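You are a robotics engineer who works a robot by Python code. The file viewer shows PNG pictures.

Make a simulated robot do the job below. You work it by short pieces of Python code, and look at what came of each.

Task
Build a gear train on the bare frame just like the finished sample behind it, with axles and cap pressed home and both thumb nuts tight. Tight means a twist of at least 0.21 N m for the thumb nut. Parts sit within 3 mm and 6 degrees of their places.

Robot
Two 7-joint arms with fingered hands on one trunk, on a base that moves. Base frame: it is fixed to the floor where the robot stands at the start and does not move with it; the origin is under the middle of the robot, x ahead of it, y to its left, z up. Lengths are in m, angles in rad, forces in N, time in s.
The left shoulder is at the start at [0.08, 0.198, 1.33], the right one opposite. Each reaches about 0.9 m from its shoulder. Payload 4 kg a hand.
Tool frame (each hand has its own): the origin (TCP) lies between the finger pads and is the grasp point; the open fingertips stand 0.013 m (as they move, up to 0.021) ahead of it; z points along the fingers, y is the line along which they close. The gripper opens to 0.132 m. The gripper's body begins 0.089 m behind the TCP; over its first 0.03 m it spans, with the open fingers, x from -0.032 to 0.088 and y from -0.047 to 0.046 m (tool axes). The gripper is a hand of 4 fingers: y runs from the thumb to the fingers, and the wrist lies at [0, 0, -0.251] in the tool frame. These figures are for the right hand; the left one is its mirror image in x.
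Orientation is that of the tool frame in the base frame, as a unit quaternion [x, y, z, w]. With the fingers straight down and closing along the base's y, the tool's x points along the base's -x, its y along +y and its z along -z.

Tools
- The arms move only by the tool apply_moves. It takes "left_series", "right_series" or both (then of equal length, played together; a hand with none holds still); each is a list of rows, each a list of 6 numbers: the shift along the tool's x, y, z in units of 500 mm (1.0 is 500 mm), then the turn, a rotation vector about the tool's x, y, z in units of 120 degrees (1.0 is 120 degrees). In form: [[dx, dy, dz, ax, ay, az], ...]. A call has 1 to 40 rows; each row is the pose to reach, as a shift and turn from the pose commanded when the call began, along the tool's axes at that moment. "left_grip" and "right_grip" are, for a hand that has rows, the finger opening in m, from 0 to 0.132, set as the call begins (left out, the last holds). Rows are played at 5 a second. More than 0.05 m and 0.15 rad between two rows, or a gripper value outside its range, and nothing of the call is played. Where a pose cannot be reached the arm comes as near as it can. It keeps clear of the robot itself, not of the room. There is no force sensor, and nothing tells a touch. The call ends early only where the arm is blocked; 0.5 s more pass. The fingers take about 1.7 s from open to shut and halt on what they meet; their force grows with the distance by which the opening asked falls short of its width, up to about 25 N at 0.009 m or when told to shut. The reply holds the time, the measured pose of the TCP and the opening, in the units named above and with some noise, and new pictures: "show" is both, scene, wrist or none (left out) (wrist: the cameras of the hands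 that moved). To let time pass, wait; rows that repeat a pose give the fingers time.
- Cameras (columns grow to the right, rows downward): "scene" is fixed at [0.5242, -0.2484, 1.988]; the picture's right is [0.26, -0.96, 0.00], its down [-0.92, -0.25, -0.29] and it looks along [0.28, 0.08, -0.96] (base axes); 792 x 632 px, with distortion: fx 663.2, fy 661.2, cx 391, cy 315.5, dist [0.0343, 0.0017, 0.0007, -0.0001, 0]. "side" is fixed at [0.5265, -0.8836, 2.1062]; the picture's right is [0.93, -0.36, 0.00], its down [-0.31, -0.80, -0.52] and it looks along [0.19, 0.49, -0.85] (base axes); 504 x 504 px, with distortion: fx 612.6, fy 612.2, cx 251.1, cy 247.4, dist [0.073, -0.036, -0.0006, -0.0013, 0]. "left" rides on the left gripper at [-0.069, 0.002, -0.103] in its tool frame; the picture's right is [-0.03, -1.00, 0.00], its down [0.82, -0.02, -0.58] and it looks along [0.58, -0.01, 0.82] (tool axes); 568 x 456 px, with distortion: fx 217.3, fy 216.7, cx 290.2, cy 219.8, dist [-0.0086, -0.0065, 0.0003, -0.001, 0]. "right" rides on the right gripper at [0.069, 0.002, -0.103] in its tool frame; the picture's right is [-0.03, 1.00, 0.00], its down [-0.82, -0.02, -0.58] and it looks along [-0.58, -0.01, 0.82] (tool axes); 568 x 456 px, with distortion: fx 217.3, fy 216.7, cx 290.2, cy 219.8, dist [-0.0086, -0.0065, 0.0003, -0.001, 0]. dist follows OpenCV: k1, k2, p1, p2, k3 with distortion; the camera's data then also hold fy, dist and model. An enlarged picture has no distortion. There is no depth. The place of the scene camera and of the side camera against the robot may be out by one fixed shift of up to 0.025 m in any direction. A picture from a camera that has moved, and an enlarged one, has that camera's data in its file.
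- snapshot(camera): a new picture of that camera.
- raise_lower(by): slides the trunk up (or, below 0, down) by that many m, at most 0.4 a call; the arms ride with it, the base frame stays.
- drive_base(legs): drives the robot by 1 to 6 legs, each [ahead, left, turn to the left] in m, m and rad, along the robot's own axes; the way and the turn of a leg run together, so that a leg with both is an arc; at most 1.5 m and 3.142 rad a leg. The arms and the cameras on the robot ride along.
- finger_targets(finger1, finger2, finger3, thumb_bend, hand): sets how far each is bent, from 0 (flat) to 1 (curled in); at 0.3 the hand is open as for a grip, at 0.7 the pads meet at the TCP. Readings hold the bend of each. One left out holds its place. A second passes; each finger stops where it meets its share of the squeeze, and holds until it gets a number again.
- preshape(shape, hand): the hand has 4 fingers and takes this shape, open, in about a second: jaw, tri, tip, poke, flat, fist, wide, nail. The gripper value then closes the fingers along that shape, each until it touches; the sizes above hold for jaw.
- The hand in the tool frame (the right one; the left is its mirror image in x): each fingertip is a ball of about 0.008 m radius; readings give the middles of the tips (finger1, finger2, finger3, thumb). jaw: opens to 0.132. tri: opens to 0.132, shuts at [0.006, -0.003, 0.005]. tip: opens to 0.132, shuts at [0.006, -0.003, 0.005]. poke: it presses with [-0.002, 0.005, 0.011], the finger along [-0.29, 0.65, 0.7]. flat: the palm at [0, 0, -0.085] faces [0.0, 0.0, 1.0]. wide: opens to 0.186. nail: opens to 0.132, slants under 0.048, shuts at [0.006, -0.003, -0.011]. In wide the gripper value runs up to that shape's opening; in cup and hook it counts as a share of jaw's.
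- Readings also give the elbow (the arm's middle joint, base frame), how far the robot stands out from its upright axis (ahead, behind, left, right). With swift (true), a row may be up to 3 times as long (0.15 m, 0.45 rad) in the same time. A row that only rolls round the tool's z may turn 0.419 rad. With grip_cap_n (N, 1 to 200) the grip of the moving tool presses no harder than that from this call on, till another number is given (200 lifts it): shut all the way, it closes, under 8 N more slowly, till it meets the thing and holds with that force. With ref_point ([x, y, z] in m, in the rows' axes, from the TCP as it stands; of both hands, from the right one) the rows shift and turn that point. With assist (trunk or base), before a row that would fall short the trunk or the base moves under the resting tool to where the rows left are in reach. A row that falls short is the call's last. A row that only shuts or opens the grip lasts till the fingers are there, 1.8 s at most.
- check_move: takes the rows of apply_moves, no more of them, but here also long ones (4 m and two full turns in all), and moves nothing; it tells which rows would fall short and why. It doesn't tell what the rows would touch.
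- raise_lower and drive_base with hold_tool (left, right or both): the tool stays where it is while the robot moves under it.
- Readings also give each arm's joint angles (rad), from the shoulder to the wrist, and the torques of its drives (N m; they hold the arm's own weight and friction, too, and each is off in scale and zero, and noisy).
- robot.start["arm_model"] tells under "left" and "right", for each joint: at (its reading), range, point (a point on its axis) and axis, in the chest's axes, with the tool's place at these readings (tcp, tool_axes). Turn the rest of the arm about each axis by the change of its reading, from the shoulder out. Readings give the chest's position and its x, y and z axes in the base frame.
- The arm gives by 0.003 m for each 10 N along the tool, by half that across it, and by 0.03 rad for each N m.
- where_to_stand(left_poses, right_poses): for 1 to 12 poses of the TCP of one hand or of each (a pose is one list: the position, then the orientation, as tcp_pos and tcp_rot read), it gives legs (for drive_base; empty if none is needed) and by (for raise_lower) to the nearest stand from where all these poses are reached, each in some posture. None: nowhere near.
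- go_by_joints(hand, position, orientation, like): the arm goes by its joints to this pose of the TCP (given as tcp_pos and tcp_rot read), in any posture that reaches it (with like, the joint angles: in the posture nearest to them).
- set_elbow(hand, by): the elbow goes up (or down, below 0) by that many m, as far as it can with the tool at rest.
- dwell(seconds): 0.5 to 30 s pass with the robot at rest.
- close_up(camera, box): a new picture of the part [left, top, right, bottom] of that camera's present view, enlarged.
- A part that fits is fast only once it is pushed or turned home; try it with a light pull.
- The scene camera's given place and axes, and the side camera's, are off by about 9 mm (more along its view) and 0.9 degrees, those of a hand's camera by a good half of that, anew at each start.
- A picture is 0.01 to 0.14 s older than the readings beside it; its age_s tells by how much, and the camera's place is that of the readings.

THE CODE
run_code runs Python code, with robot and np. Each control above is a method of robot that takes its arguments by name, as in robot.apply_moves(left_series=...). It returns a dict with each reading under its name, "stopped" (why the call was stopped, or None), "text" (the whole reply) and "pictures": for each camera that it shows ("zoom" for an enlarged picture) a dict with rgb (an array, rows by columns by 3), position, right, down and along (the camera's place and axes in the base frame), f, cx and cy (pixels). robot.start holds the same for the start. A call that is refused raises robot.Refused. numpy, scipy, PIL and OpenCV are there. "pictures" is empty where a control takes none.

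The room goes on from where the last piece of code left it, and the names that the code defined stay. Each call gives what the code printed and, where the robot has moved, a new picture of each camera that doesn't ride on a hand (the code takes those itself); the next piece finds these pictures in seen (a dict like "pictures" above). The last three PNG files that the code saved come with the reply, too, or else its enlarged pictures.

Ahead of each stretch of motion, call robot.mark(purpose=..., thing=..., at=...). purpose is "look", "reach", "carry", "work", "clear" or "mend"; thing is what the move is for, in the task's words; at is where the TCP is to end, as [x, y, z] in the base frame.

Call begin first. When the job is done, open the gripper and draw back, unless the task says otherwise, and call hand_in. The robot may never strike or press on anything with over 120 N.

Request:
begin()

```text
The code runs in /workdir/runs/start0.
time: 0.0
left_tcp_pos: [0.3886, -0.0119, 0.9878]
left_tcp_rot: [0.0, 1.0, 0.0, -0.001]
left_grip_width: 0.1318
left_shape: jaw
left_bend: [0.3, 0.3, 0.3, 0.3]
left_fingertips: [[-0.0187, 0.0747, 0.0046], [0.0182, 0.0745, 0.005], [0.0174, -0.0737, 0.0047], [-0.0176, -0.0741, 0.0045]]
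left_joint angles: [-0.597, -0.49, 1.534, 1.011, 1.873, 2.831, -2.243]
left_joint torques: [-0.73, 6.27, 11.54, 4.93, 0.0, -0.03, 0.04]
left_elbow: [0.1499, 0.1483, 1.1288]
right_tcp_pos: [0.3827, -0.3669, 0.9872]
right_tcp_rot: [0.0, 1.0, 0.0, -0.001]
right_grip_width: 0.1319
right_shape: jaw
right_bend: [0.3, 0.3, 0.3, 0.3]
right_fingertips: [[0.0184, 0.0739, 0.0053], [-0.0176, 0.0745, 0.0052], [-0.018, -0.0738, 0.0051], [0.018, -0.0744, 0.0052]]
right_joint angles: [0.508, -0.63, 1.585, 1.107, 1.847, 2.861, -0.232]
right_joint torques: [-0.52, 6.04, 11.49, 6.15, -0.06, -0.06, 0.0]
right_elbow: [0.1328, -0.2241, 1.13]
trunk travel left (down, up): [-0.74, 0.1]
robot x, y, heading: [-0.0013, 0.0007, 0.002]
stands out: [0.483, 0.275, 0.321, 0.449]
chest position: [0.0014, -0.0012, 1.3302]
chest axes: [[1.0, 0.0, -0.0013], [0.0, 1.0, 0.0008], [0.0013, -0.0008, 1.0]]
at 0 s; pictures: scene, side
```

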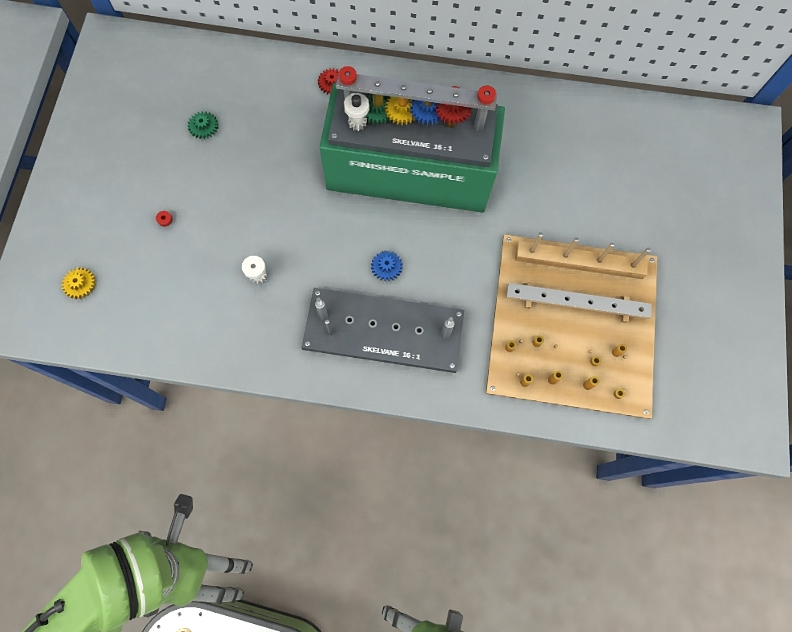

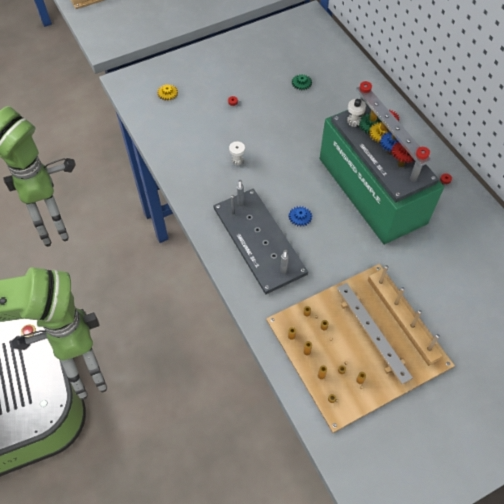

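```python
from PIL import Image
import json
print(robot.start.keys())
print(json.dumps(robot.start['arm_model'],default=str))
for k,v in robot.start['pictures'].items():
    print(k,{a:b for a,b in v.items() if a!='rgb'})
Z={}
def cu(cam,box,name):
    r=robot.close_up(camera=cam,box=box)
    p=r['pictures']['zoom']; Z[name]=p
    Image.fromarray(p['rgb']).save(name+'.png')
    print(name,p['rgb'].shape,{a:b for a,b in p.items() if a!='rgb'})
    return p
cu('scene',[310,50,510,210],'s_sample')
cu('side',[320,70,460,210],'d_sample')
cu('scene',[480,225,680,425],'s_board')
```

```text
dict_keys(['stopped', 'text', 'time', 'left_tcp_pos', 'left_tcp_rot', 'left_grip_width', 'left_shape', 'left_bend', 'left_fingertips', 'left_joint angles', 'left_joint torques', 'left_elbow', 'right_tcp_pos', 'right_tcp_rot', 'right_grip_width', 'right_shape', 'right_bend', 'right_fingertips', 'right_joint angles', 'right_joint torques', 'right_elbow', 'trunk travel left (down, up)', 'robot x, y, heading', 'stands out', 'chest position', 'chest axes', 'pictures', 'arm_model'])
{"left": {"at": [-0.5962, -0.49044, 1.5338, 1.01037, 1.87344, 2.83162, -2.24275], "range": [[-1.8675, 1.8675], [-1.15192, 2.16421], [-0.45379, 1.65806], [0.03491, 2.56563], [-2.86234, 2.86234], [-2.86234, 2.86234], [-3.00197, 3.00197]], "point": [[0.0781, 0.1986, 0.1001], [0.0782, 0.1986, 0.0001], [0.013, 0.2429, -0.1482], [0.1481, 0.1512, -0.2013], [0.2335, 0.0932, -0.1877], [0.3854, -0.0099, -0.0911], [0.3855, -0.01, -0.1611]], "axis": [[-0.0013, 0.0008, 1.0], [-0.5615, -0.8274, -0.0001], [-0.5615, -0.8274, -0.0001], [-0.5615, -0.8274, -0.0001], [-0.7322, 0.497, -0.4657], [-0.5399, 0.6782, 0.4986], [-0.0018, 0.0009, 1.0]], "slides": [false, false, false, false, false, false, false], "tcp": [0.3859, -0.0101, -0.3425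], "tool_axes": [[-1.0, 0.0, -0.0018], [0.0, 1.0, -0.0009], [0.0018, -0.0009, -1.0]]}, "right": {"at": [0.50772, -0.62989, 1.58389, 1.10636, 1.84708, 2.86007, -0.23161], "range": [[-1.8675, 1.8675], [-1.15192, 2.16421], [-0.45379, 1.65806], [0.03491, 2.56563], [-2.86234, 2.86234], [-2.86234, 2.86234], [-3.00197, 3.00197]], "point": [[0.0781, -0.1964, 0.1004], [0.0782, -0.1965, 0.0004], [-0.008, -0.1485, -0.1355], [0.13, -0.2253, -0.203], [0.2201, -0.2754, -0.1887], [0.3799, -0.3644, -0.0908], [0.38, -0.3644, -0.1608]], "axis": [[0.0013, -0.0008, -1.0], [-0.4862, -0.8738, 0.0], [-0.4862, -0.8738, 0.0], [-0.4862, -0.8738, 0.0], [0.7705, -0.4287, 0.4718], [0.8437, -0.1991, -0.4986], [0.0017, -0.0008, -1.0]], "slides": [false, false, false, false, false, false, false], "tcp": [0.3803, -0.3646, -0.3421], "tool_axes": [[-1.0, 0.0, -0.0017], [0.0, 1.0, -0.0008], [0.0017, -0.0008, -1.0]]}}
scene {'position': array([ 0.5242, -0.2484,  1.988 ]), 'right': array([ 0.2625, -0.9649,  0.    ]), 'down': array([-0.9231, -0.2511, -0.2913]), 'along': array([ 0.281 ,  0.0764, -0.9566]), 'f': 663.2, 'cx': 391.0, 'cy': 315.5, 'fy': 661.2, 'dist': array([ 0.0343,  0.0017,  0.0007, -0.0001,  0.    ]), 'model': 'radial', 'age_s': 0.021}
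right {'position': array([ 0.3138, -0.3648,  1.0906]), 'right': array([0.0259, 0.9997, 0.0022]), 'down': array([ 0.8167, -0.0225,  0.5765]), 'along': array([ 0.5764, -0.0131, -0.8171]), 'f': 217.3, 'cx': 290.2, 'cy': 219.8, 'fy': 216.7, 'dist': array([-0.0086, -0.0065,  0.0003, -0.001 ,  0.    ]), 'model': 'radial', 'age_s': 0.019}
left {'position': array([ 0.4581, -0.0097,  1.0914]), 'right': array([ 0.0261, -0.9997, -0.0012]), 'down': array([-0.815 , -0.022 ,  0.5789]), 'along': array([-0.5787, -0.0142, -0.8154]), 'f': 217.3, 'cx': 290.2, 'cy': 219.8, 'fy': 216.7, 'dist': array([-0.0086, -0.0065,  0.0003, -0.001 ,  0.    ]), 'model': 'radial', 'age_s': 0.034}
side {'position': array([ 0.5265, -0.8836,  2.1062]), 'right': array([ 0.9336, -0.3583,  0.    ]), 'down': array([-0.3058, -0.7968, -0.5212]), 'along': array([ 0.1867,  0.4866, -0.8534]), 'f': 612.6, 'cx': 251.1, 'cy': 247.4, 'fy': 612.2, 'dist': array([ 0.073 , -0.036 , -0.0006, -0.0013,  0.    ]), 'model': 'radial', 'age_s': 0.035}
s_sample (632, 792, 3) {'position': array([ 0.5242, -0.2484,  1.988 ]), 'right': array([ 0.2625, -0.9649,  0.    ]), 'down': array([-0.9231, -0.2511, -0.2913]), 'along': array([ 0.281 ,  0.0764, -0.9566]), 'f': 2629.7, 'cx': 320.8, 'cy': 1051.0, 'age_s': 0.021}
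d_sample (504, 504, 3) {'position': array([ 0.5265, -0.8836,  2.1062]), 'right': array([ 0.9336, -0.3583,  0.    ]), 'down': array([-0.3058, -0.7968, -0.5212]), 'along': array([ 0.1867,  0.4866, -0.8534]), 'f': 2218.8, 'cx': -247.9, 'cy': 638.3, 'age_s': 0.035}
s_board (632, 792, 3) {'position': array([ 0.5242, -0.2484,  1.988 ]), 'right': array([ 0.2625, -0.9649,  0.    ]), 'down': array([-0.9231, -0.2511, -0.2913]), 'along': array([ 0.281 ,  0.0764, -0.9566]), 'f': 2093.7, 'cx': -197.5, 'cy': 286.1, 'age_s': 0.021}
at 0 s; pictures: s_sample.png, d_sample.png, s_board.png
```

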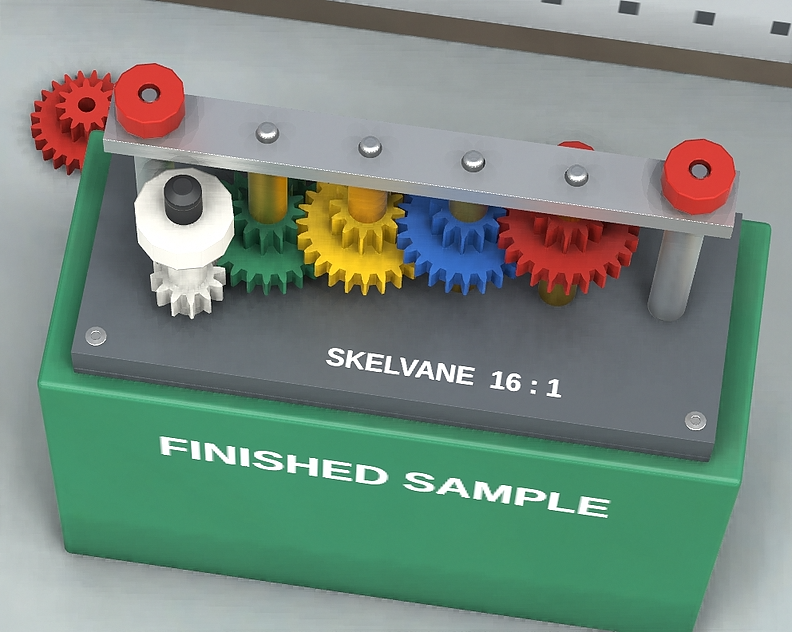

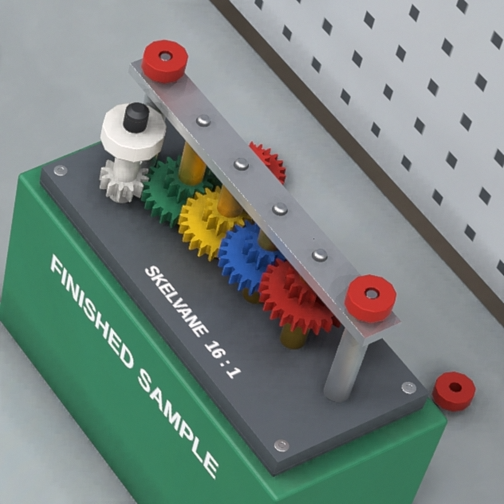

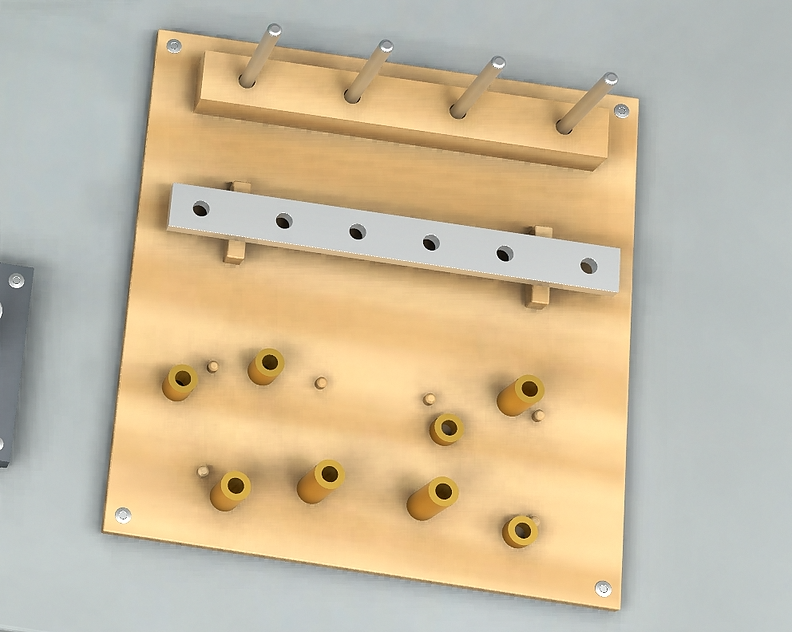

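```python
cu('scene',[290,265,470,385],'s_frame')
cu('side',[205,170,325,300],'d_frame')
cu('side',[265,255,460,440],'d_board')
```

```text
s_frame (632, 792, 3) {'position': array([ 0.5242, -0.2484,  1.988 ]), 'right': array([ 0.2625, -0.9649,  0.    ]), 'down': array([-0.9231, -0.2511, -0.2913]), 'along': array([ 0.281 ,  0.0764, -0.9566]), 'f': 2919.5, 'cx': 444.1, 'cy': 274.1, 'age_s': 0.021}
d_frame (504, 504, 3) {'position': array([ 0.5265, -0.8836,  2.1062]), 'right': array([ 0.9336, -0.3583,  0.    ]), 'down': array([-0.3058, -0.7968, -0.5212]), 'along': array([ 0.1867,  0.4866, -0.8534]), 'f': 2375.8, 'cx': 197.9, 'cy': 299.9, 'age_s': 0.035}
d_board (504, 504, 3) {'position': array([ 0.5265, -0.8836,  2.1062]), 'right': array([ 0.9336, -0.3583,  0.    ]), 'down': array([-0.3058, -0.7968, -0.5212]), 'along': array([ 0.1867,  0.4866, -0.8534]), 'f': 1594.1, 'cx': -36.2, 'cy': -7.1, 'age_s': 0.035}
at 0 s; pictures: s_frame.png, d_frame.png, d_board.png
```

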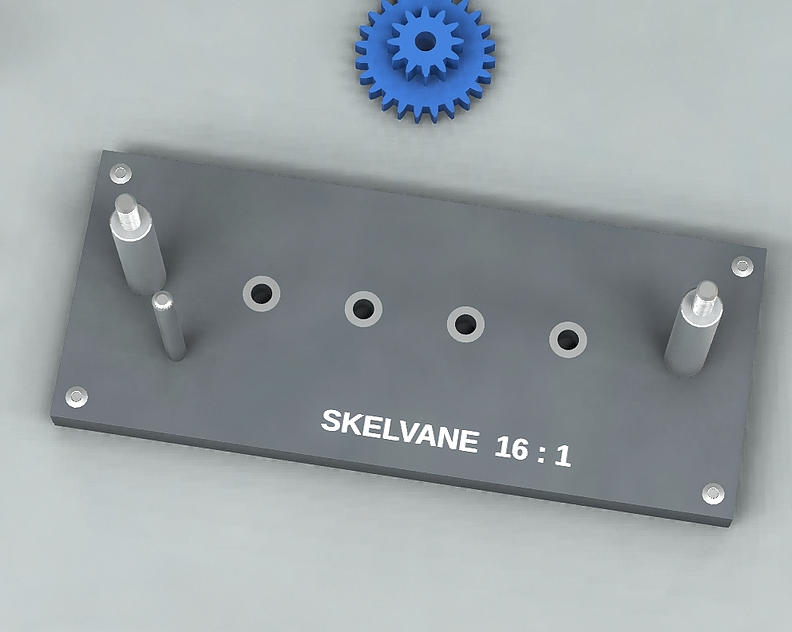

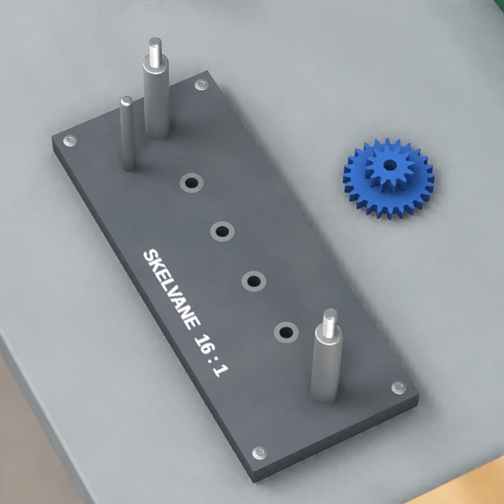

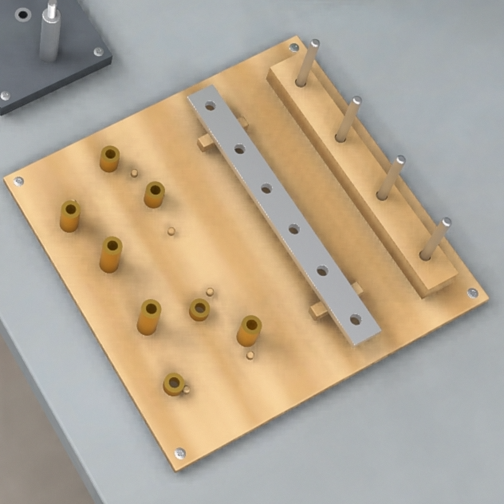

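```python
cu('scene',[40,90,300,310],'s_left')
cu('side',[150,60,320,200],'d_left')
cu('scene',[200,220,320,320],'s_white')
```

```text
s_left (632, 792, 3) {'position': array([ 0.5242, -0.2484,  1.988 ]), 'right': array([ 0.2625, -0.9649,  0.    ]), 'down': array([-0.9231, -0.2511, -0.2913]), 'along': array([ 0.281 ,  0.0764, -0.9566]), 'f': 1907.8, 'cx': 1026.1, 'cy': 648.1, 'age_s': 0.021}
d_left (504, 504, 3) {'position': array([ 0.5265, -0.8836,  2.1062]), 'right': array([ 0.9336, -0.3583,  0.    ]), 'down': array([-0.3058, -0.7968, -0.5212]), 'along': array([ 0.1867,  0.4866, -0.8534]), 'f': 1820.9, 'cx': 299.3, 'cy': 598.9, 'age_s': 0.035}
s_white (632, 792, 3) {'position': array([ 0.5242, -0.2484,  1.988 ]), 'right': array([ 0.2625, -0.9649,  0.    ]), 'down': array([-0.9231, -0.2511, -0.2913]), 'along': array([ 0.281 ,  0.0764, -0.9566]), 'f': 4185.6, 'cx': 1220.7, 'cy': 604.0, 'age_s': 0.021}
at 0 s; pictures: s_left.png, d_left.png, s_white.png
```

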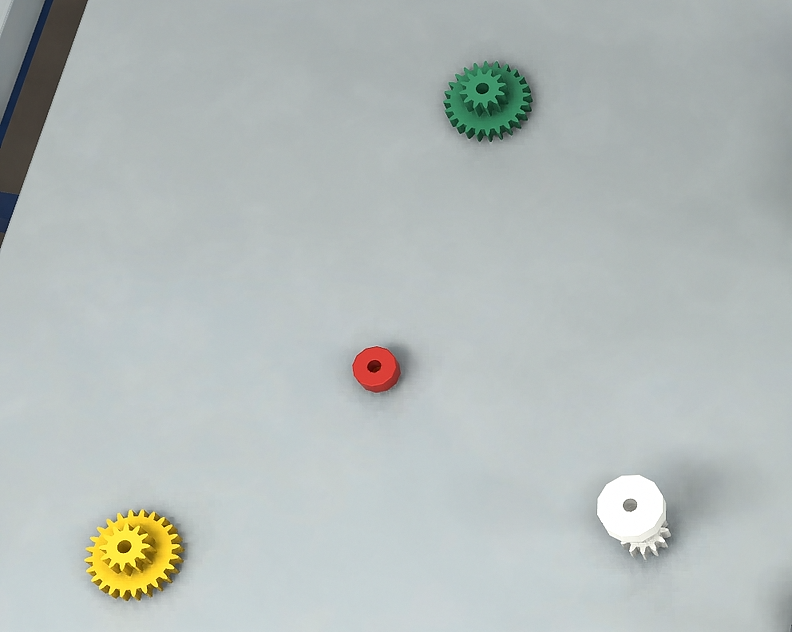

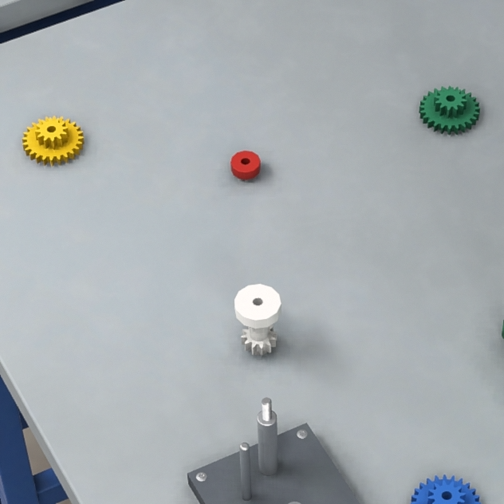

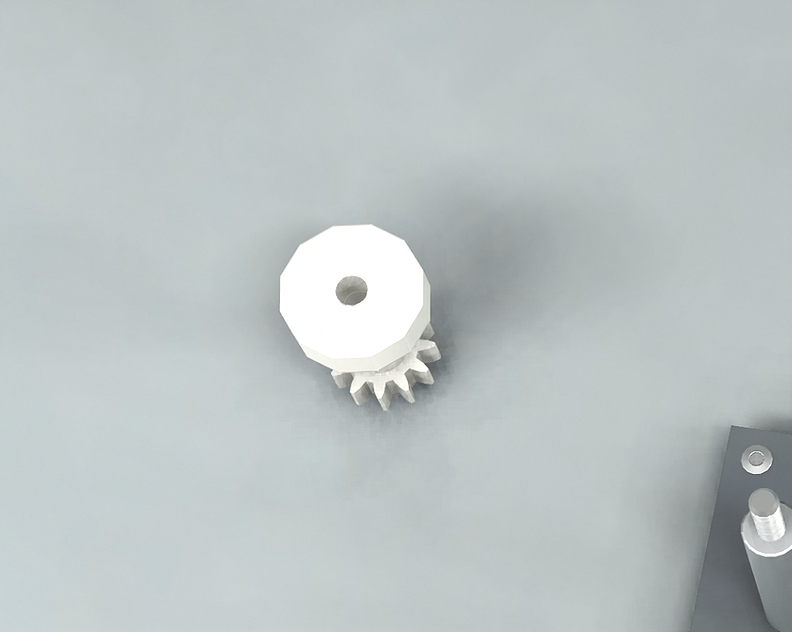

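```python
cu('scene',[315,55,425,143],'s_sampleL')
cu('scene',[400,65,510,153],'s_sampleR')
cu('side',[335,75,415,155],'d_sampleL')
```

```text
s_sampleL (632, 792, 3) {'position': array([ 0.5242, -0.2484,  1.988 ]), 'right': array([ 0.2625, -0.9649,  0.    ]), 'down': array([-0.9231, -0.2511, -0.2913]), 'along': array([ 0.281 ,  0.0764, -0.9566]), 'f': 4787.9, 'cx': 547.1, 'cy': 1878.1, 'age_s': 0.021}
s_sampleR (632, 792, 3) {'position': array([ 0.5242, -0.2484,  1.988 ]), 'right': array([ 0.2625, -0.9649,  0.    ]), 'down': array([-0.9231, -0.2511, -0.2913]), 'along': array([ 0.281 ,  0.0764, -0.9566]), 'f': 4785.2, 'cx': -64.5, 'cy': 1805.1, 'age_s': 0.021}
d_sampleL (504, 504, 3) {'position': array([ 0.5265, -0.8836,  2.1062]), 'right': array([ 0.9336, -0.3583,  0.    ]), 'down': array([-0.3058, -0.7968, -0.5212]), 'along': array([ 0.1867,  0.4866, -0.8534]), 'f': 3877.8, 'cx': -528.1, 'cy': 1085.0, 'age_s': 0.035}
at 0 s; pictures: s_sampleL.png, s_sampleR.png, d_sampleL.png
```

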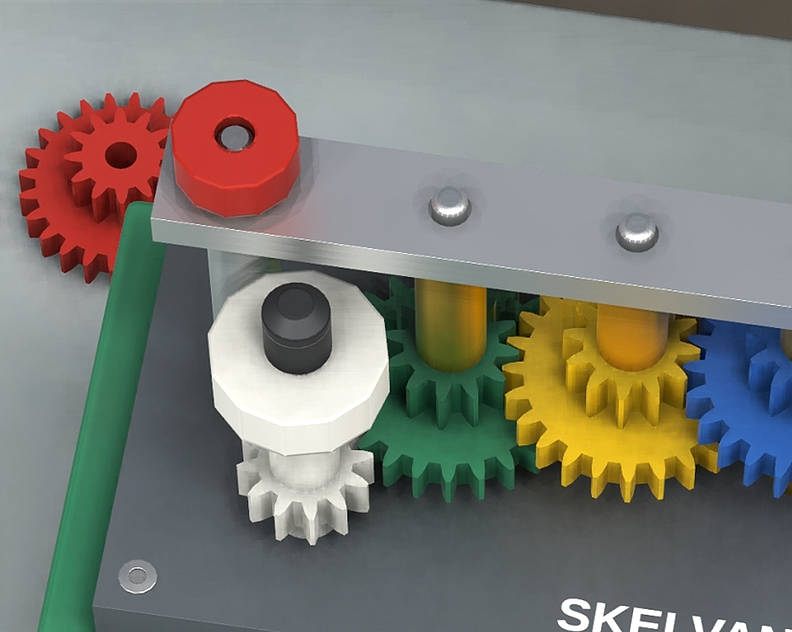

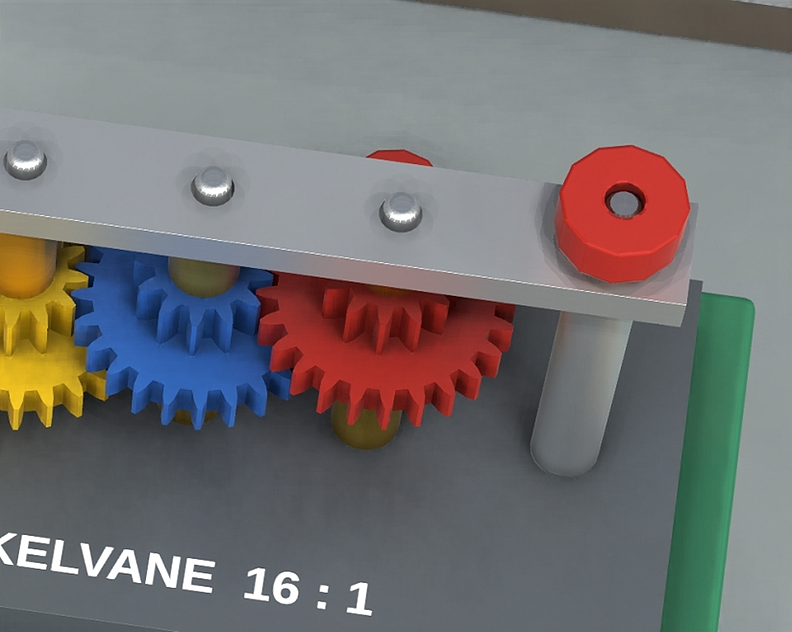

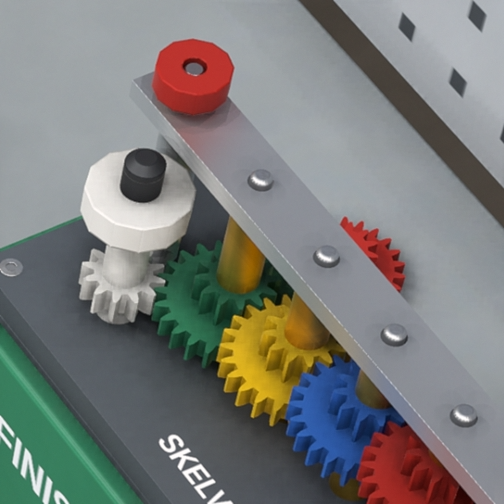

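```python
cu('side',[375,120,455,200],'d_sampleR')
cu('scene',[480,60,792,300],'s_right')
cu('side',[300,250,504,504],'d_right')
```

```text
d_sampleR (504, 504, 3) {'position': array([ 0.5265, -0.8836,  2.1062]), 'right': array([ 0.9336, -0.3583,  0.    ]), 'down': array([-0.3058, -0.7968, -0.5212]), 'along': array([ 0.1867,  0.4866, -0.8534]), 'f': 3873.9, 'cx': -778.3, 'cy': 801.3, 'age_s': 0.035}
s_right (632, 792, 3) {'position': array([ 0.5242, -0.2484,  1.988 ]), 'right': array([ 0.2625, -0.9649,  0.    ]), 'down': array([-0.9231, -0.2511, -0.2913]), 'along': array([ 0.281 ,  0.0764, -0.9566]), 'f': 1707.6, 'cx': -228.0, 'cy': 664.3, 'age_s': 0.021}
d_right (504, 504, 3) {'position': array([ 0.5265, -0.8836,  2.1062]), 'right': array([ 0.9336, -0.3583,  0.    ]), 'down': array([-0.3058, -0.7968, -0.5212]), 'along': array([ 0.1867,  0.4866, -0.8534]), 'f': 1227.9, 'cx': -7.0, 'cy': -5.3, 'age_s': 0.035}
at 0 s; pictures: d_sampleR.png, s_right.png, d_right.png
```

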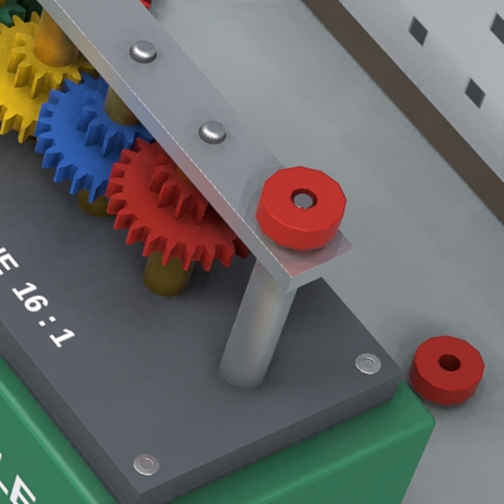

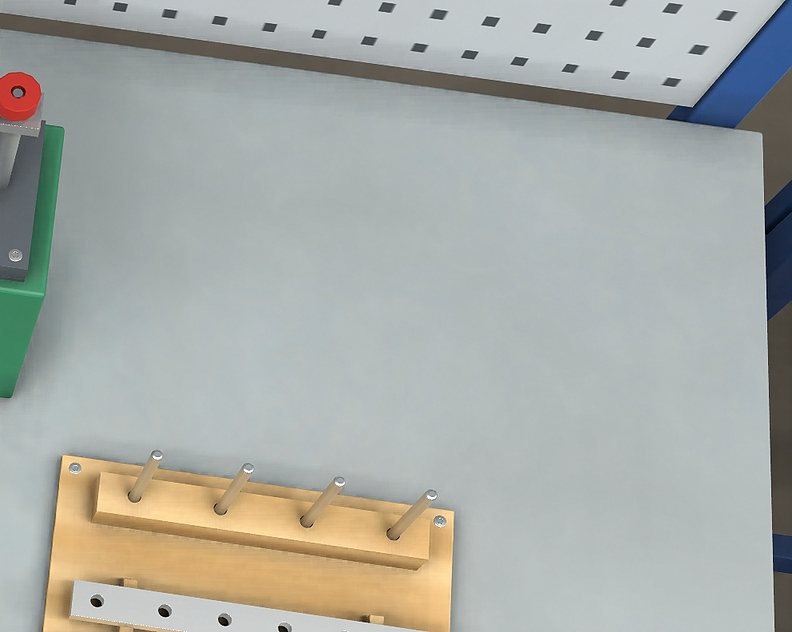

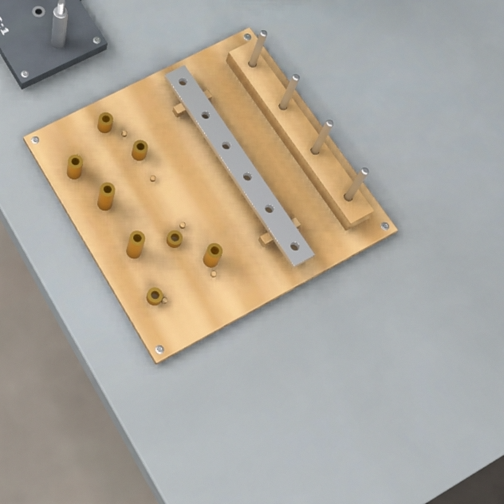

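```python
import cv2
from scipy.spatial.transform import Rotation as Rot
from scipy.optimize import least_squares
np.set_printoptions(precision=4,suppress=True,linewidth=160)
def camR(p):
    M=np.array([p['right'],p['down'],p['along']]).T
    u,s,vt=np.linalg.svd(M); return u@vt
def norm_xy(p,uv):
    u,v=uv
    if 'dist' in p and p.get('dist') is not None:
        K=np.array([[p['f'],0,p['cx']],[0,p.get('fy',p['f']),p['cy']],[0,0,1]])
        q=cv2.undistortPoints(np.array([[[u,v]]],float),K,np.array(p['dist']))[0,0]
        return q
    return np.array([(u-p['cx'])/p['f'],(v-p['cy'])/p['f']])
def ray(p,uv):
    q=norm_xy(p,uv); d=camR(p)@np.array([q[0],q[1],1]); return np.array(p['position']),d/np.linalg.norm(d)
def tri(rays):
    A=np.zeros((3,3));b=np.zeros(3)
    for o,d in rays:
        M=np.eye(3)-np.outer(d,d);A+=M;b+=M@o
    X=np.linalg.solve(A,b)
    return X,[np.linalg.norm(np.cross(X-o,d)) for o,d in rays]
C={
'f_sBL':(('s_frame',120,173),('d_frame',202,85)),
'f_sFL':(('s_frame',76,397),('d_frame',69,141)),
'f_sBR':(('s_frame',742,266),('d_frame',399,387)),
'f_sFR':(('s_frame',713,493),('d_frame',259,453)),
'h1':(('s_frame',261,294),('d_frame',191,183)),
'h2':(('s_frame',363,309),('d_frame',222,231)),
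'h3':(('s_frame',465,324),('d_frame',253,281)),
'h4':(('s_frame',567,340),('d_frame',286,332)),
'postL':(('s_frame',125,203),('d_frame',155,41)),
'postR':(('s_frame',707,290),('d_frame',331,313)),
'pin':(('s_frame',162,299),('d_frame',126,100)),
'blue':(('s_frame',425,41),('d_frame',390,165)),
'green':(('s_left',482,88),('d_left',450,98)),
'yellow':(('s_left',124,547),('d_left',51,129)),
'nut1':(('s_left',374,366),('d_left',245,161)),
'white':(('s_left',630,505),('d_left',258,301)),
'b_sBL':(('s_board',174,46),('d_board',294,47)),
'b_sBR':(('s_board',621,111),('d_board',473,293)),
'b_sFL':(('s_board',123,515),('d_board',19,181)),
'b_sFR':(('s_board',603,589),('d_board',180,453)),
'ax1':(('s_board',275,30),('d_board',316,42)),
'ax2':(('s_board',387,46),('d_board',358,100)),
'ax3':(('s_board',499,62),('d_board',402,159)),
'ax4':(('s_board',611,78),('d_board',447,221)),
'br1':(('s_board',201,208),('d_board',210,105)),
'br2':(('s_board',284,220),('d_board',239,149)),
'br3':(('s_board',358,231),('d_board',266,188)),
'br4':(('s_board',431,242),('d_board',293,229)),
'br5':(('s_board',505,254),('d_board',322,270)),
'br6':(('s_board',589,266),('d_board',356,319)),
'sA':(('s_board',183,378),('d_board',110,153)),
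'sB':(('s_board',270,362),('d_board',155,189)),
'sC':(('s_board',236,485),('d_board',70,209)),
'sD':(('s_board',330,474),('d_board',112,245)),
'sE':(('s_board',444,491),('d_board',151,308)),
'sF':(('s_board',449,428),('d_board',200,308)),
'sG':(('s_board',530,388),('d_board',252,324)),
'sH':(('s_board',523,529),('d_board',174,382)),
'S_nutL':(('s_sampleL',235,134),('d_sampleL',195,67)),
'S_nutR':(('s_sampleR',625,200),('d_sampleR',303,199)),
'S_cap':(('s_sampleL',296,305),('d_sampleL',145,159)),
'S_a1':(('s_sampleL',450,201),('d_sampleL',260,177)),
'S_a2':(('s_sampleL',637,228),('d_sampleL',327,253)),
'S_a3':(('s_sampleR',213,181),('d_sampleL',395,332)),
'S_a4':(('s_sampleR',402,207),('d_sampleR',212,129)),
'S_sFL':(('s_sampleL',138,576),('d_sampleL',11,267)),
'S_sFR':(('s_sample',695,421),('d_sampleR',146,464)),
}
for k,v in C.items():
    X,e=tri([ray(Z[a],(u,w)) for a,u,w in v]); print(k,X,np.round(e[0]*2000,1))
```

```text
f_sBL [ 0.8622 -0.0189  0.8572] 2.2
f_sFL [ 0.7669 -0.0296  0.8568] 2.9
f_sBR [ 0.8903 -0.2736  0.8599] 0.4
f_sFR [ 0.7958 -0.2845  0.8591] 1.4
h1 [ 0.8276 -0.0891  0.8582] 1.9
h2 [ 0.8323 -0.1306  0.8591] 1.5
h3 [ 0.8369 -0.1719  0.8593] 1.7
h4 [ 0.8417 -0.2131  0.859 ] 0.8
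postL [ 0.8222 -0.0436  0.9528] 3.0
postR [ 0.8469 -0.2612  0.9533] 1.7
pin [ 0.7955 -0.064   0.9313] 3.3
blue [ 0.949  -0.1246  0.863 ] 1.2
green [1.1369 0.299  0.8654] 3.9
yellow [0.7703 0.4104 0.8516] 4.8
nut1 [0.9281 0.3005 0.8557] 4.6
white [0.8649 0.0935 0.9061] 3.1
b_sBL [ 1.0577 -0.3295  0.8532] 1.2
b_sBR [ 1.0893 -0.5904  0.8488] 3.5
b_sFL [ 0.7776 -0.362   0.8509] 0.1
b_sFR [ 0.8075 -0.6232  0.8495] 1.5
ax1 [ 1.0371 -0.3734  0.9472] 1.3
ax2 [ 1.0445 -0.4337  0.9455] 1.3
ax3 [ 1.0516 -0.4937  0.9453] 2.0
ax4 [ 1.0585 -0.5534  0.9448] 2.0
br1 [ 0.9551 -0.3638  0.873 ] 0.1
br2 [ 0.9605 -0.4104  0.8719] 0.3
br3 [ 0.9651 -0.4517  0.8726] 0.4
br4 [ 0.9699 -0.4927  0.8713] 0.2
br5 [ 0.9745 -0.5339  0.8718] 1.8
br6 [ 0.9807 -0.5807  0.8705] 2.4
sA [ 0.8556 -0.3748  0.8732] 0.2
sB [ 0.8773 -0.4191  0.8731] 0.2
sC [ 0.8018 -0.4138  0.8824] 1.1
sD [ 0.8186 -0.4592  0.8928] 0.3
sE [ 0.8257 -0.5194  0.8927] 0.2
sF [ 0.8708 -0.524   0.8599] 1.0
sG [ 0.8977 -0.5573  0.8817] 1.0
sH [ 0.8252 -0.5726  0.8605] 0.2
S_nutL [ 1.1391 -0.0116  1.1138] 3.1
S_nutR [ 1.164  -0.2264  1.1124] 1.4
S_cap [ 1.1121 -0.0322  1.0977] 3.6
S_a1 [ 1.1438 -0.0579  1.1014] 3.1
S_a2 [ 1.149  -0.0985  1.1006] 2.1
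S_a3 [ 1.1543 -0.1391  1.0997] 1.9
S_a4 [ 1.1583 -0.1801  1.1004] 1.8
S_sFL [1.0858 0.0023 1.0182] 3.0
S_sFR [ 1.1147 -0.2492  1.0168] 0.5
at 0 s; pictures: none, as the robot has not moved
```

```python
Image.fromarray(robot.start['pictures']['right']['rgb']).save('r0.png')
cu('side',[0,260,140,400],'d_rhand')
cu('scene',[120,480,310,632],'s_lhand')
```

```text
d_rhand (504, 504, 3) {'position': array([ 0.5265, -0.8836,  2.1062]), 'right': array([ 0.9336, -0.3583,  0.    ]), 'down': array([-0.3058, -0.7968, -0.5212]), 'along': array([ 0.1867,  0.4866, -0.8534]), 'f': 2217.5, 'cx': 900.3, 'cy': -45.4, 'age_s': 0.035}
s_lhand (632, 792, 3) {'position': array([ 0.5242, -0.2484,  1.988 ]), 'right': array([ 0.2625, -0.9649,  0.    ]), 'down': array([-0.9231, -0.2511, -0.2913]), 'along': array([ 0.281 ,  0.0764, -0.9566]), 'f': 2777.8, 'cx': 1126.8, 'cy': -685.0, 'age_s': 0.021}
at 0 s; pictures: r0.png, d_rhand.png, s_lhand.png
```

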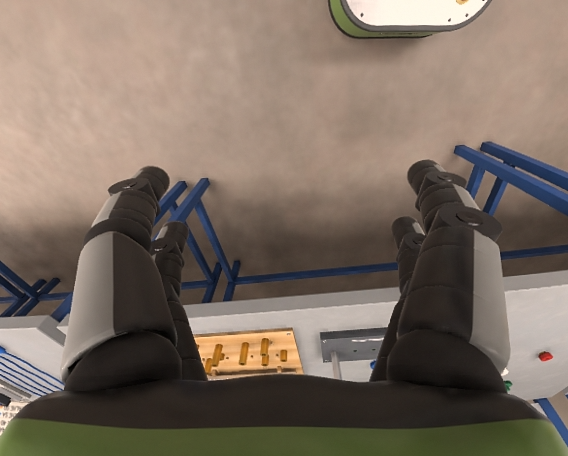

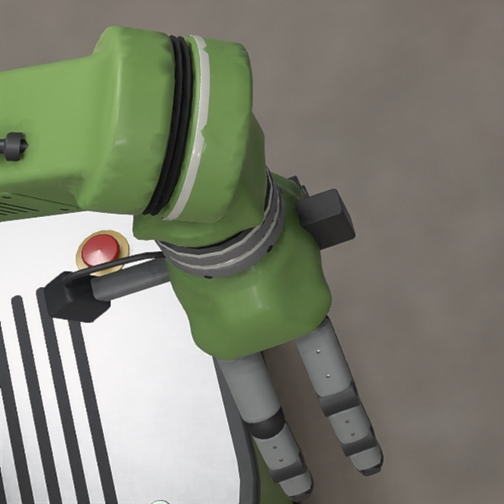

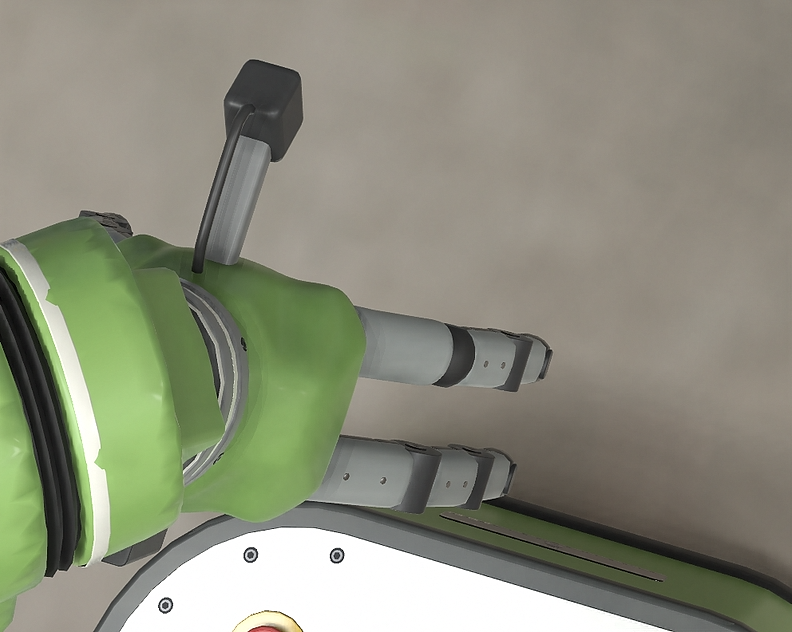

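```python
def onz(p,uv,z):
    o,d=ray(p,uv); return o+d*(z-o[2])/d[2]
def proj(p,X):
    X=np.atleast_2d(X); q=(X-np.array(p['position']))@camR(p)
    x=q[:,0]/q[:,2];y=q[:,1]/q[:,2]
    if p.get('dist') is not None:
        k1,k2,p1,p2,k3=p['dist'];r2=x*x+y*y;g=1+k1*r2+k2*r2*r2+k3*r2**3
        x,y=x*g+2*p1*x*y+p2*(r2+2*x*x),y*g+p1*(r2+2*y*y)+2*p2*x*y
    return np.c_[p['f']*x+p['cx'],p.get('fy',p['f'])*y+p['cy']]
S0=robot.start['pictures']['scene'];D0=robot.start['pictures']['side']
zt=0.842
print('table corners',[onz(S0,uv,zt) for uv in [(87,14),(781,107),(789,475),(0,357),(400,414)]], onz(D0,(105,77),zt))
print('red gear',onz(Z['s_sampleL'],(121,155),zt+0.021))
print('nut2',onz(Z['d_sampleR'],(450,362),zt+0.012))
print('box',[onz(Z['s_sample'],uv,zt) for uv in [(66,550)]],[onz(Z['s_sample'],uv,1.0) for uv in [(38,382),(742,482),(771,224),(92,131)]])
print('pegboard bottom', onz(S0,(120,12),zt),onz(S0,(750,96),zt))
AM=robot.start['arm_model']
def fk(hand,q,allp=False):
    m=AM[hand];T=np.eye(4);pts=[];axs=[]
    for i in range(7):
        a=np.array(m['axis'][i]);a=a/np.linalg.norm(a);p=np.array(m['point'][i])
        pts.append(T[:3,:3]@p+T[:3,3]);axs.append(T[:3,:3]@a)
        R=Rot.from_rotvec(a*(q[i]-m['at'][i])).as_matrix()
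        Ti=np.eye(4);Ti[:3,:3]=R;Ti[:3,3]=p-R@p;T=T@Ti
    P=T[:3,:3]@np.array(m['tcp'])+T[:3,3];R=T[:3,:3]@np.array(m['tool_axes']).T
    return (P,R,np.array(pts),np.array(axs)) if allp else (P,R)
for h in ['left','right']:
    P,R,pts,axs=fk(h,np.zeros(7),True);print(h,P,'\n',R,'\n',pts,'\n',axs)
print(robot.start['text'])
```

```text
table corners [array([1.3264, 0.6202, 0.842 ]), array([ 1.4774, -0.784 ,  0.842 ]), array([ 0.7667, -0.8674,  0.842 ]), array([0.6078, 0.4841, 0.842 ]), array([ 0.6929, -0.2186,  0.842 ])] [0.6167 0.5246 0.842 ]
red gear [1.3033 0.0853 0.863 ]
nut2 [ 1.3422 -0.1532  0.854 ]
box [array([1.0729, 0.0285, 0.842 ])] [array([1.0701, 0.0249, 1.    ]), array([ 1.1022, -0.2747,  1.    ]), array([ 1.2281, -0.2596,  1.    ]), array([1.196 , 0.0385, 1.    ])]
pegboard bottom [1.3497 0.5575 0.842 ] [ 1.4877 -0.7232  0.842 ]
left [ 0.0795  0.1978 -0.8923] 
 [[-0.      1.      0.0013]
 [ 1.      0.     -0.0008]
 [-0.0008  0.0013 -1.    ]] 
 [[ 0.0781  0.1986  0.1001]
 [ 0.0782  0.1986  0.0001]
 [ 0.0784  0.1985 -0.1678]
 [ 0.1147  0.1983 -0.3357]
 [ 0.0788  0.1982 -0.4334]
 [ 0.0791  0.1981 -0.6409]
 [ 0.0792  0.198  -0.7109]] 
 [[-0.0013  0.0008  1.    ]
 [-0.     -1.      0.0008]
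 [-0.     -1.      0.0008]
 [-0.     -1.      0.0008]
 [-0.0013  0.0008  1.    ]
 [-0.0007 -0.8655  0.5009]
 [-0.0013  0.0008  1.    ]]
right [ 0.0796 -0.197  -0.8919] 
 [[ 0.0001  1.      0.0015]
 [ 1.     -0.0001 -0.0007]
 [-0.0007  0.0015 -1.    ]] 
 [[ 0.0781 -0.1964  0.1004]
 [ 0.0782 -0.1965  0.0004]
 [ 0.0785 -0.1966 -0.1675]
 [ 0.1148 -0.1967 -0.3354]
 [ 0.0789 -0.1968 -0.4331]
 [ 0.0793 -0.1969 -0.6406]
 [ 0.0794 -0.1969 -0.7106]] 
 [[ 0.0013 -0.0008 -1.    ]
 [-0.     -1.      0.0007]
 [-0.     -1.      0.0007]
 [-0.     -1.      0.0007]
 [ 0.0015 -0.0007 -1.    ]
 [ 0.0007 -0.8663 -0.4995]
 [ 0.0015 -0.0007 -1.    ]]
time: 0.0
left_tcp_pos: [0.3886, -0.0119, 0.9878]
left_tcp_rot: [0.0, 1.0, 0.0, -0.001]
left_grip_width: 0.1318
left_shape: jaw
left_bend: [0.3, 0.3, 0.3, 0.3]
left_fingertips: [[-0.0187, 0.0747, 0.0046], [0.0182, 0.0745, 0.005], [0.0174, -0.0737, 0.0047], [-0.0176, -0.0741, 0.0045]]
left_joint angles: [-0.597, -0.49, 1.534, 1.011, 1.873, 2.831, -2.243]
left_joint torques: [-0.73, 6.27, 11.54, 4.93, 0.0, -0.03, 0.04]
left_elbow: [0.1499, 0.1483, 1.1288]
right_tcp_pos: [0.3827, -0.3669, 0.9872]
right_tcp_rot: [0.0, 1.0, 0.0, -0.001]
right_grip_width: 0.1319
right_shape: jaw
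right_bend: [0.3, 0.3, 0.3, 0.3]
right_fingertips: [[0.0184, 0.0739, 0.0053], [-0.0176, 0.0745, 0.0052], [-0.018, -0.0738, 0.0051], [0.018, -0.0744, 0.0052]]
right_joint angles: [0.508, -0.63, 1.585, 1.107, 1.847, 2.861, -0.232]
right_joint torques: [-0.52, 6.04, 11.49, 6.15, -0.06, -0.06, 0.0]
right_elbow: [0.1328, -0.2241, 1.13]
trunk travel left (down, up): [-0.74, 0.1]
robot x, y, heading: [-0.0013, 0.0007, 0.002]
stands out: [0.483, 0.275, 0.321, 0.449]
chest position: [0.0014, -0.0012, 1.3302]
chest axes: [[1.0, 0.0, -0.0013], [0.0, 1.0, 0.0008], [0.0013, -0.0008, 1.0]]
at 0 s; pictures: none, as the robot has not moved
```

```python
Image.fromarray(robot.start['pictures']['left']['rgb']).resize((1136,912),Image.LANCZOS).save('l0.png')
p=cu('right',[180,310,400,400],'r_board0')
def quat(R): return Rot.from_matrix(R).as_quat().tolist()
def Rdown(yaw): # yaw = direction of tool x in base
    x=np.array([np.cos(yaw),np.sin(yaw),0]);z=np.array([0,0,-1.]);return np.array([x,np.cross(z,x),z]).T
for kw in [dict(right_poses=[[1.342,-0.153,0.86]+quat(Rdown(np.pi))]),dict(left_poses=[[1.303,0.085,0.86]+quat(Rdown(np.pi))]),dict(right_poses=[[0.83,-0.15,0.9]+quat(Rdown(np.pi)),[1.06,-0.55,0.94]+quat(Rdown(np.pi))])]:
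    print(robot.where_to_stand(**kw)['text'])
```

```text
r_board0 (453, 568, 3) {'position': array([ 0.3138, -0.3648,  1.0906]), 'right': array([0.0259, 0.9997, 0.0022]), 'down': array([ 0.8167, -0.0225,  0.5765]), 'along': array([ 0.5764, -0.0131, -0.8171]), 'f': 553.2, 'cx': 283.5, 'cy': -122.2, 'age_s': 0.019}
legs: [[0.675, 0.0, 0.0], [0.0, 0.0, 0.262]]
by: -0.2
legs: [[0.675, -0.225, 0.0], [0.0, 0.0, -0.262]]
by: -0.2
legs: [[0.6, -0.075, 0.0]]
by: 0.0
at 0 s; pictures: scene, side, l0.png, r_board0.png
```

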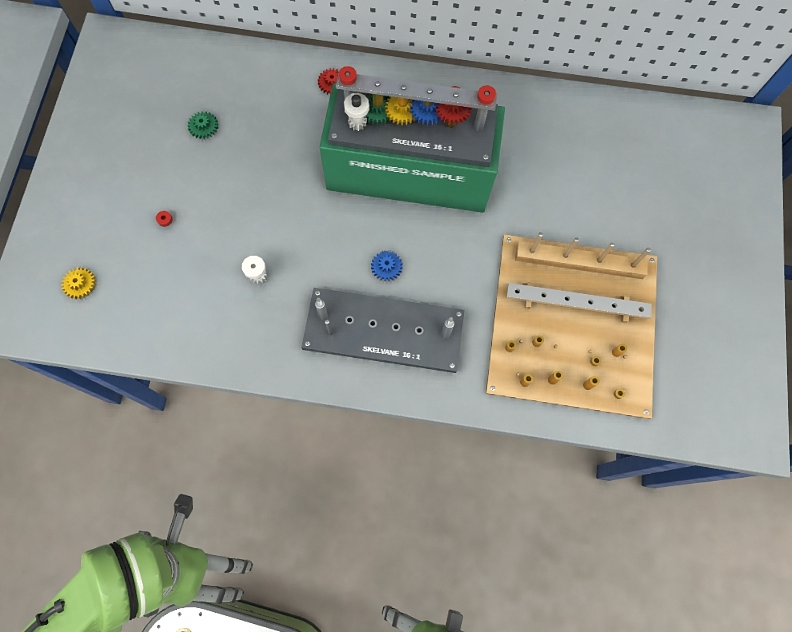

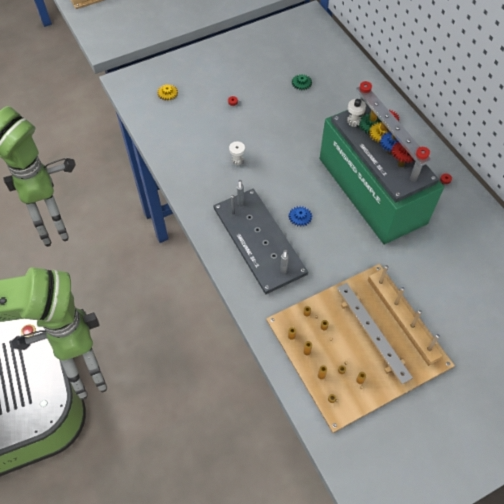

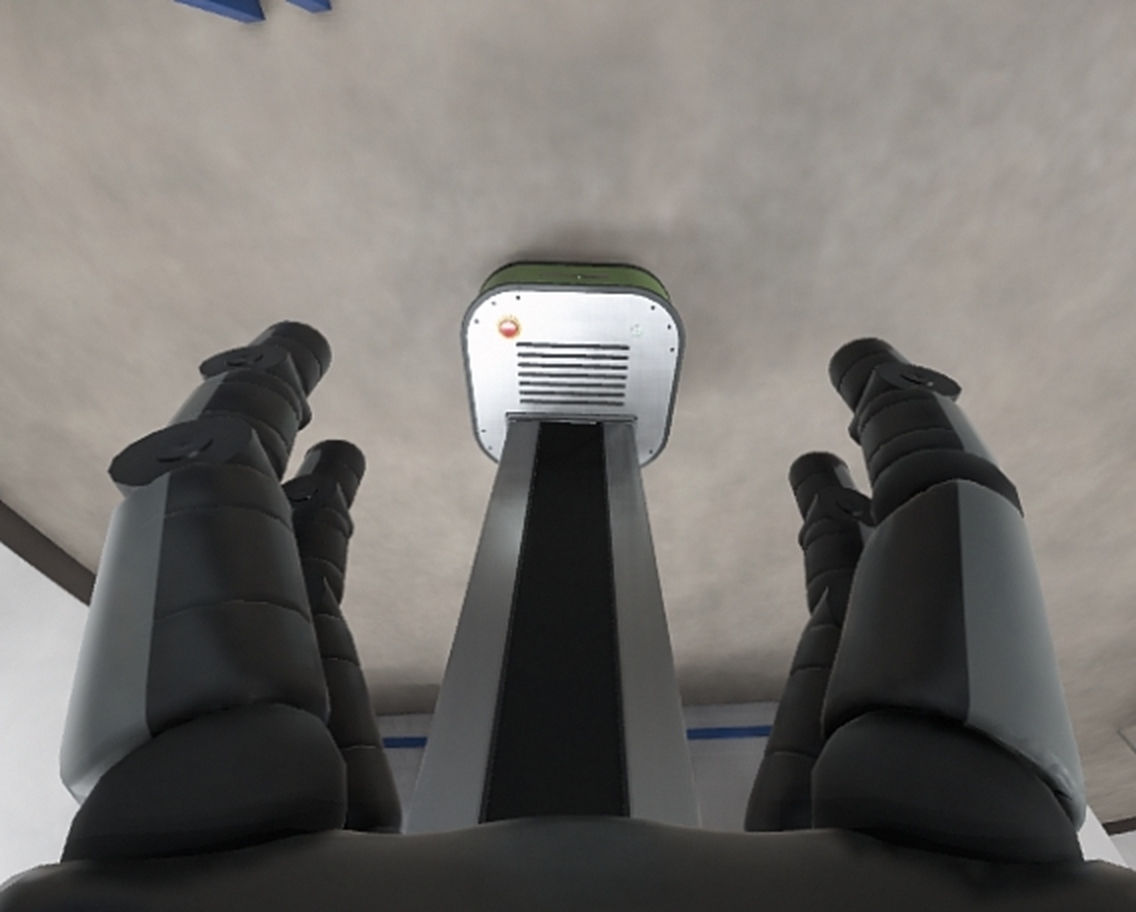

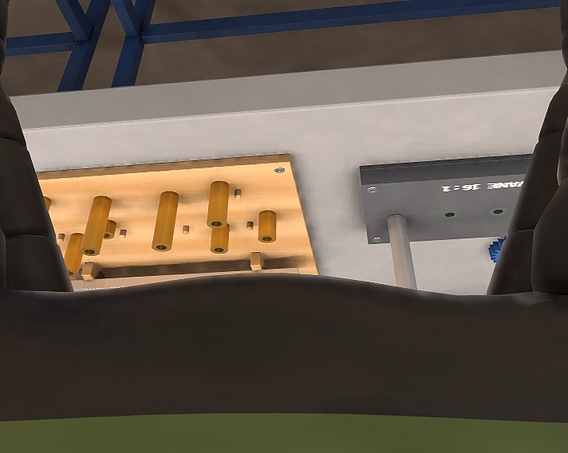

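```python
def zoom_at(cam,X,name,k=6.0,pic=None,save=True):
    p=pic if pic is not None else {'scene':S0,'side':D0}[cam]
    uv=proj(p,X)[0];H,W=p['rgb'].shape[:2];w=W/k;h=H/k
    l=min(max(uv[0]-w/2,0),W-w);t=min(max(uv[1]-h/2,0),H-h)
    r=robot.close_up(camera=cam,box=[float(l),float(t),float(l+w),float(t+h)])
    q=r['pictures']['zoom'];q['cam']=cam;q['read']={a:b for a,b in r.items() if a not in('pictures','text')};Z[name]=q
    if save: Image.fromarray(q['rgb']).save(name+'.png')
    return q
zoom_at('scene',[0.82,-0.085,0.87],'s_fL')
zoom_at('scene',[0.84,-0.22,0.87],'s_fR')
zoom_at('side',[0.82,-0.08,0.88],'d_fL')
zoom_at('side',[0.84,-0.22,0.88],'d_fR',save=False)
for n,X in dict(bFL=[0.83,-0.42,0.87],bFR=[0.86,-0.55,0.87],bBL=[1.0,-0.40,0.89],bBR=[1.02,-0.53,0.89],blue=[0.949,-0.125,0.855],green=[1.137,0.299,0.855],yellow=[0.77,0.41,0.85],nut1=[0.928,0.30,0.85],white=[0.865,0.094,0.88],red=[1.303,0.085,0.855],nut2=[1.342,-0.153,0.85],SL=[1.14,-0.05,1.06],SR=[1.15,-0.19,1.06]).items():
    zoom_at('scene',X,'s_'+n,save=False);zoom_at('side',X,'d_'+n,save=False)
print(Z['s_fL']['read'].keys())
```

```text
dict_keys(['stopped', '5.99 times; it has an f, cx and cy of its own'])
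at 0 s; pictures: s_fL.png, s_fR.png, d_fL.png
```

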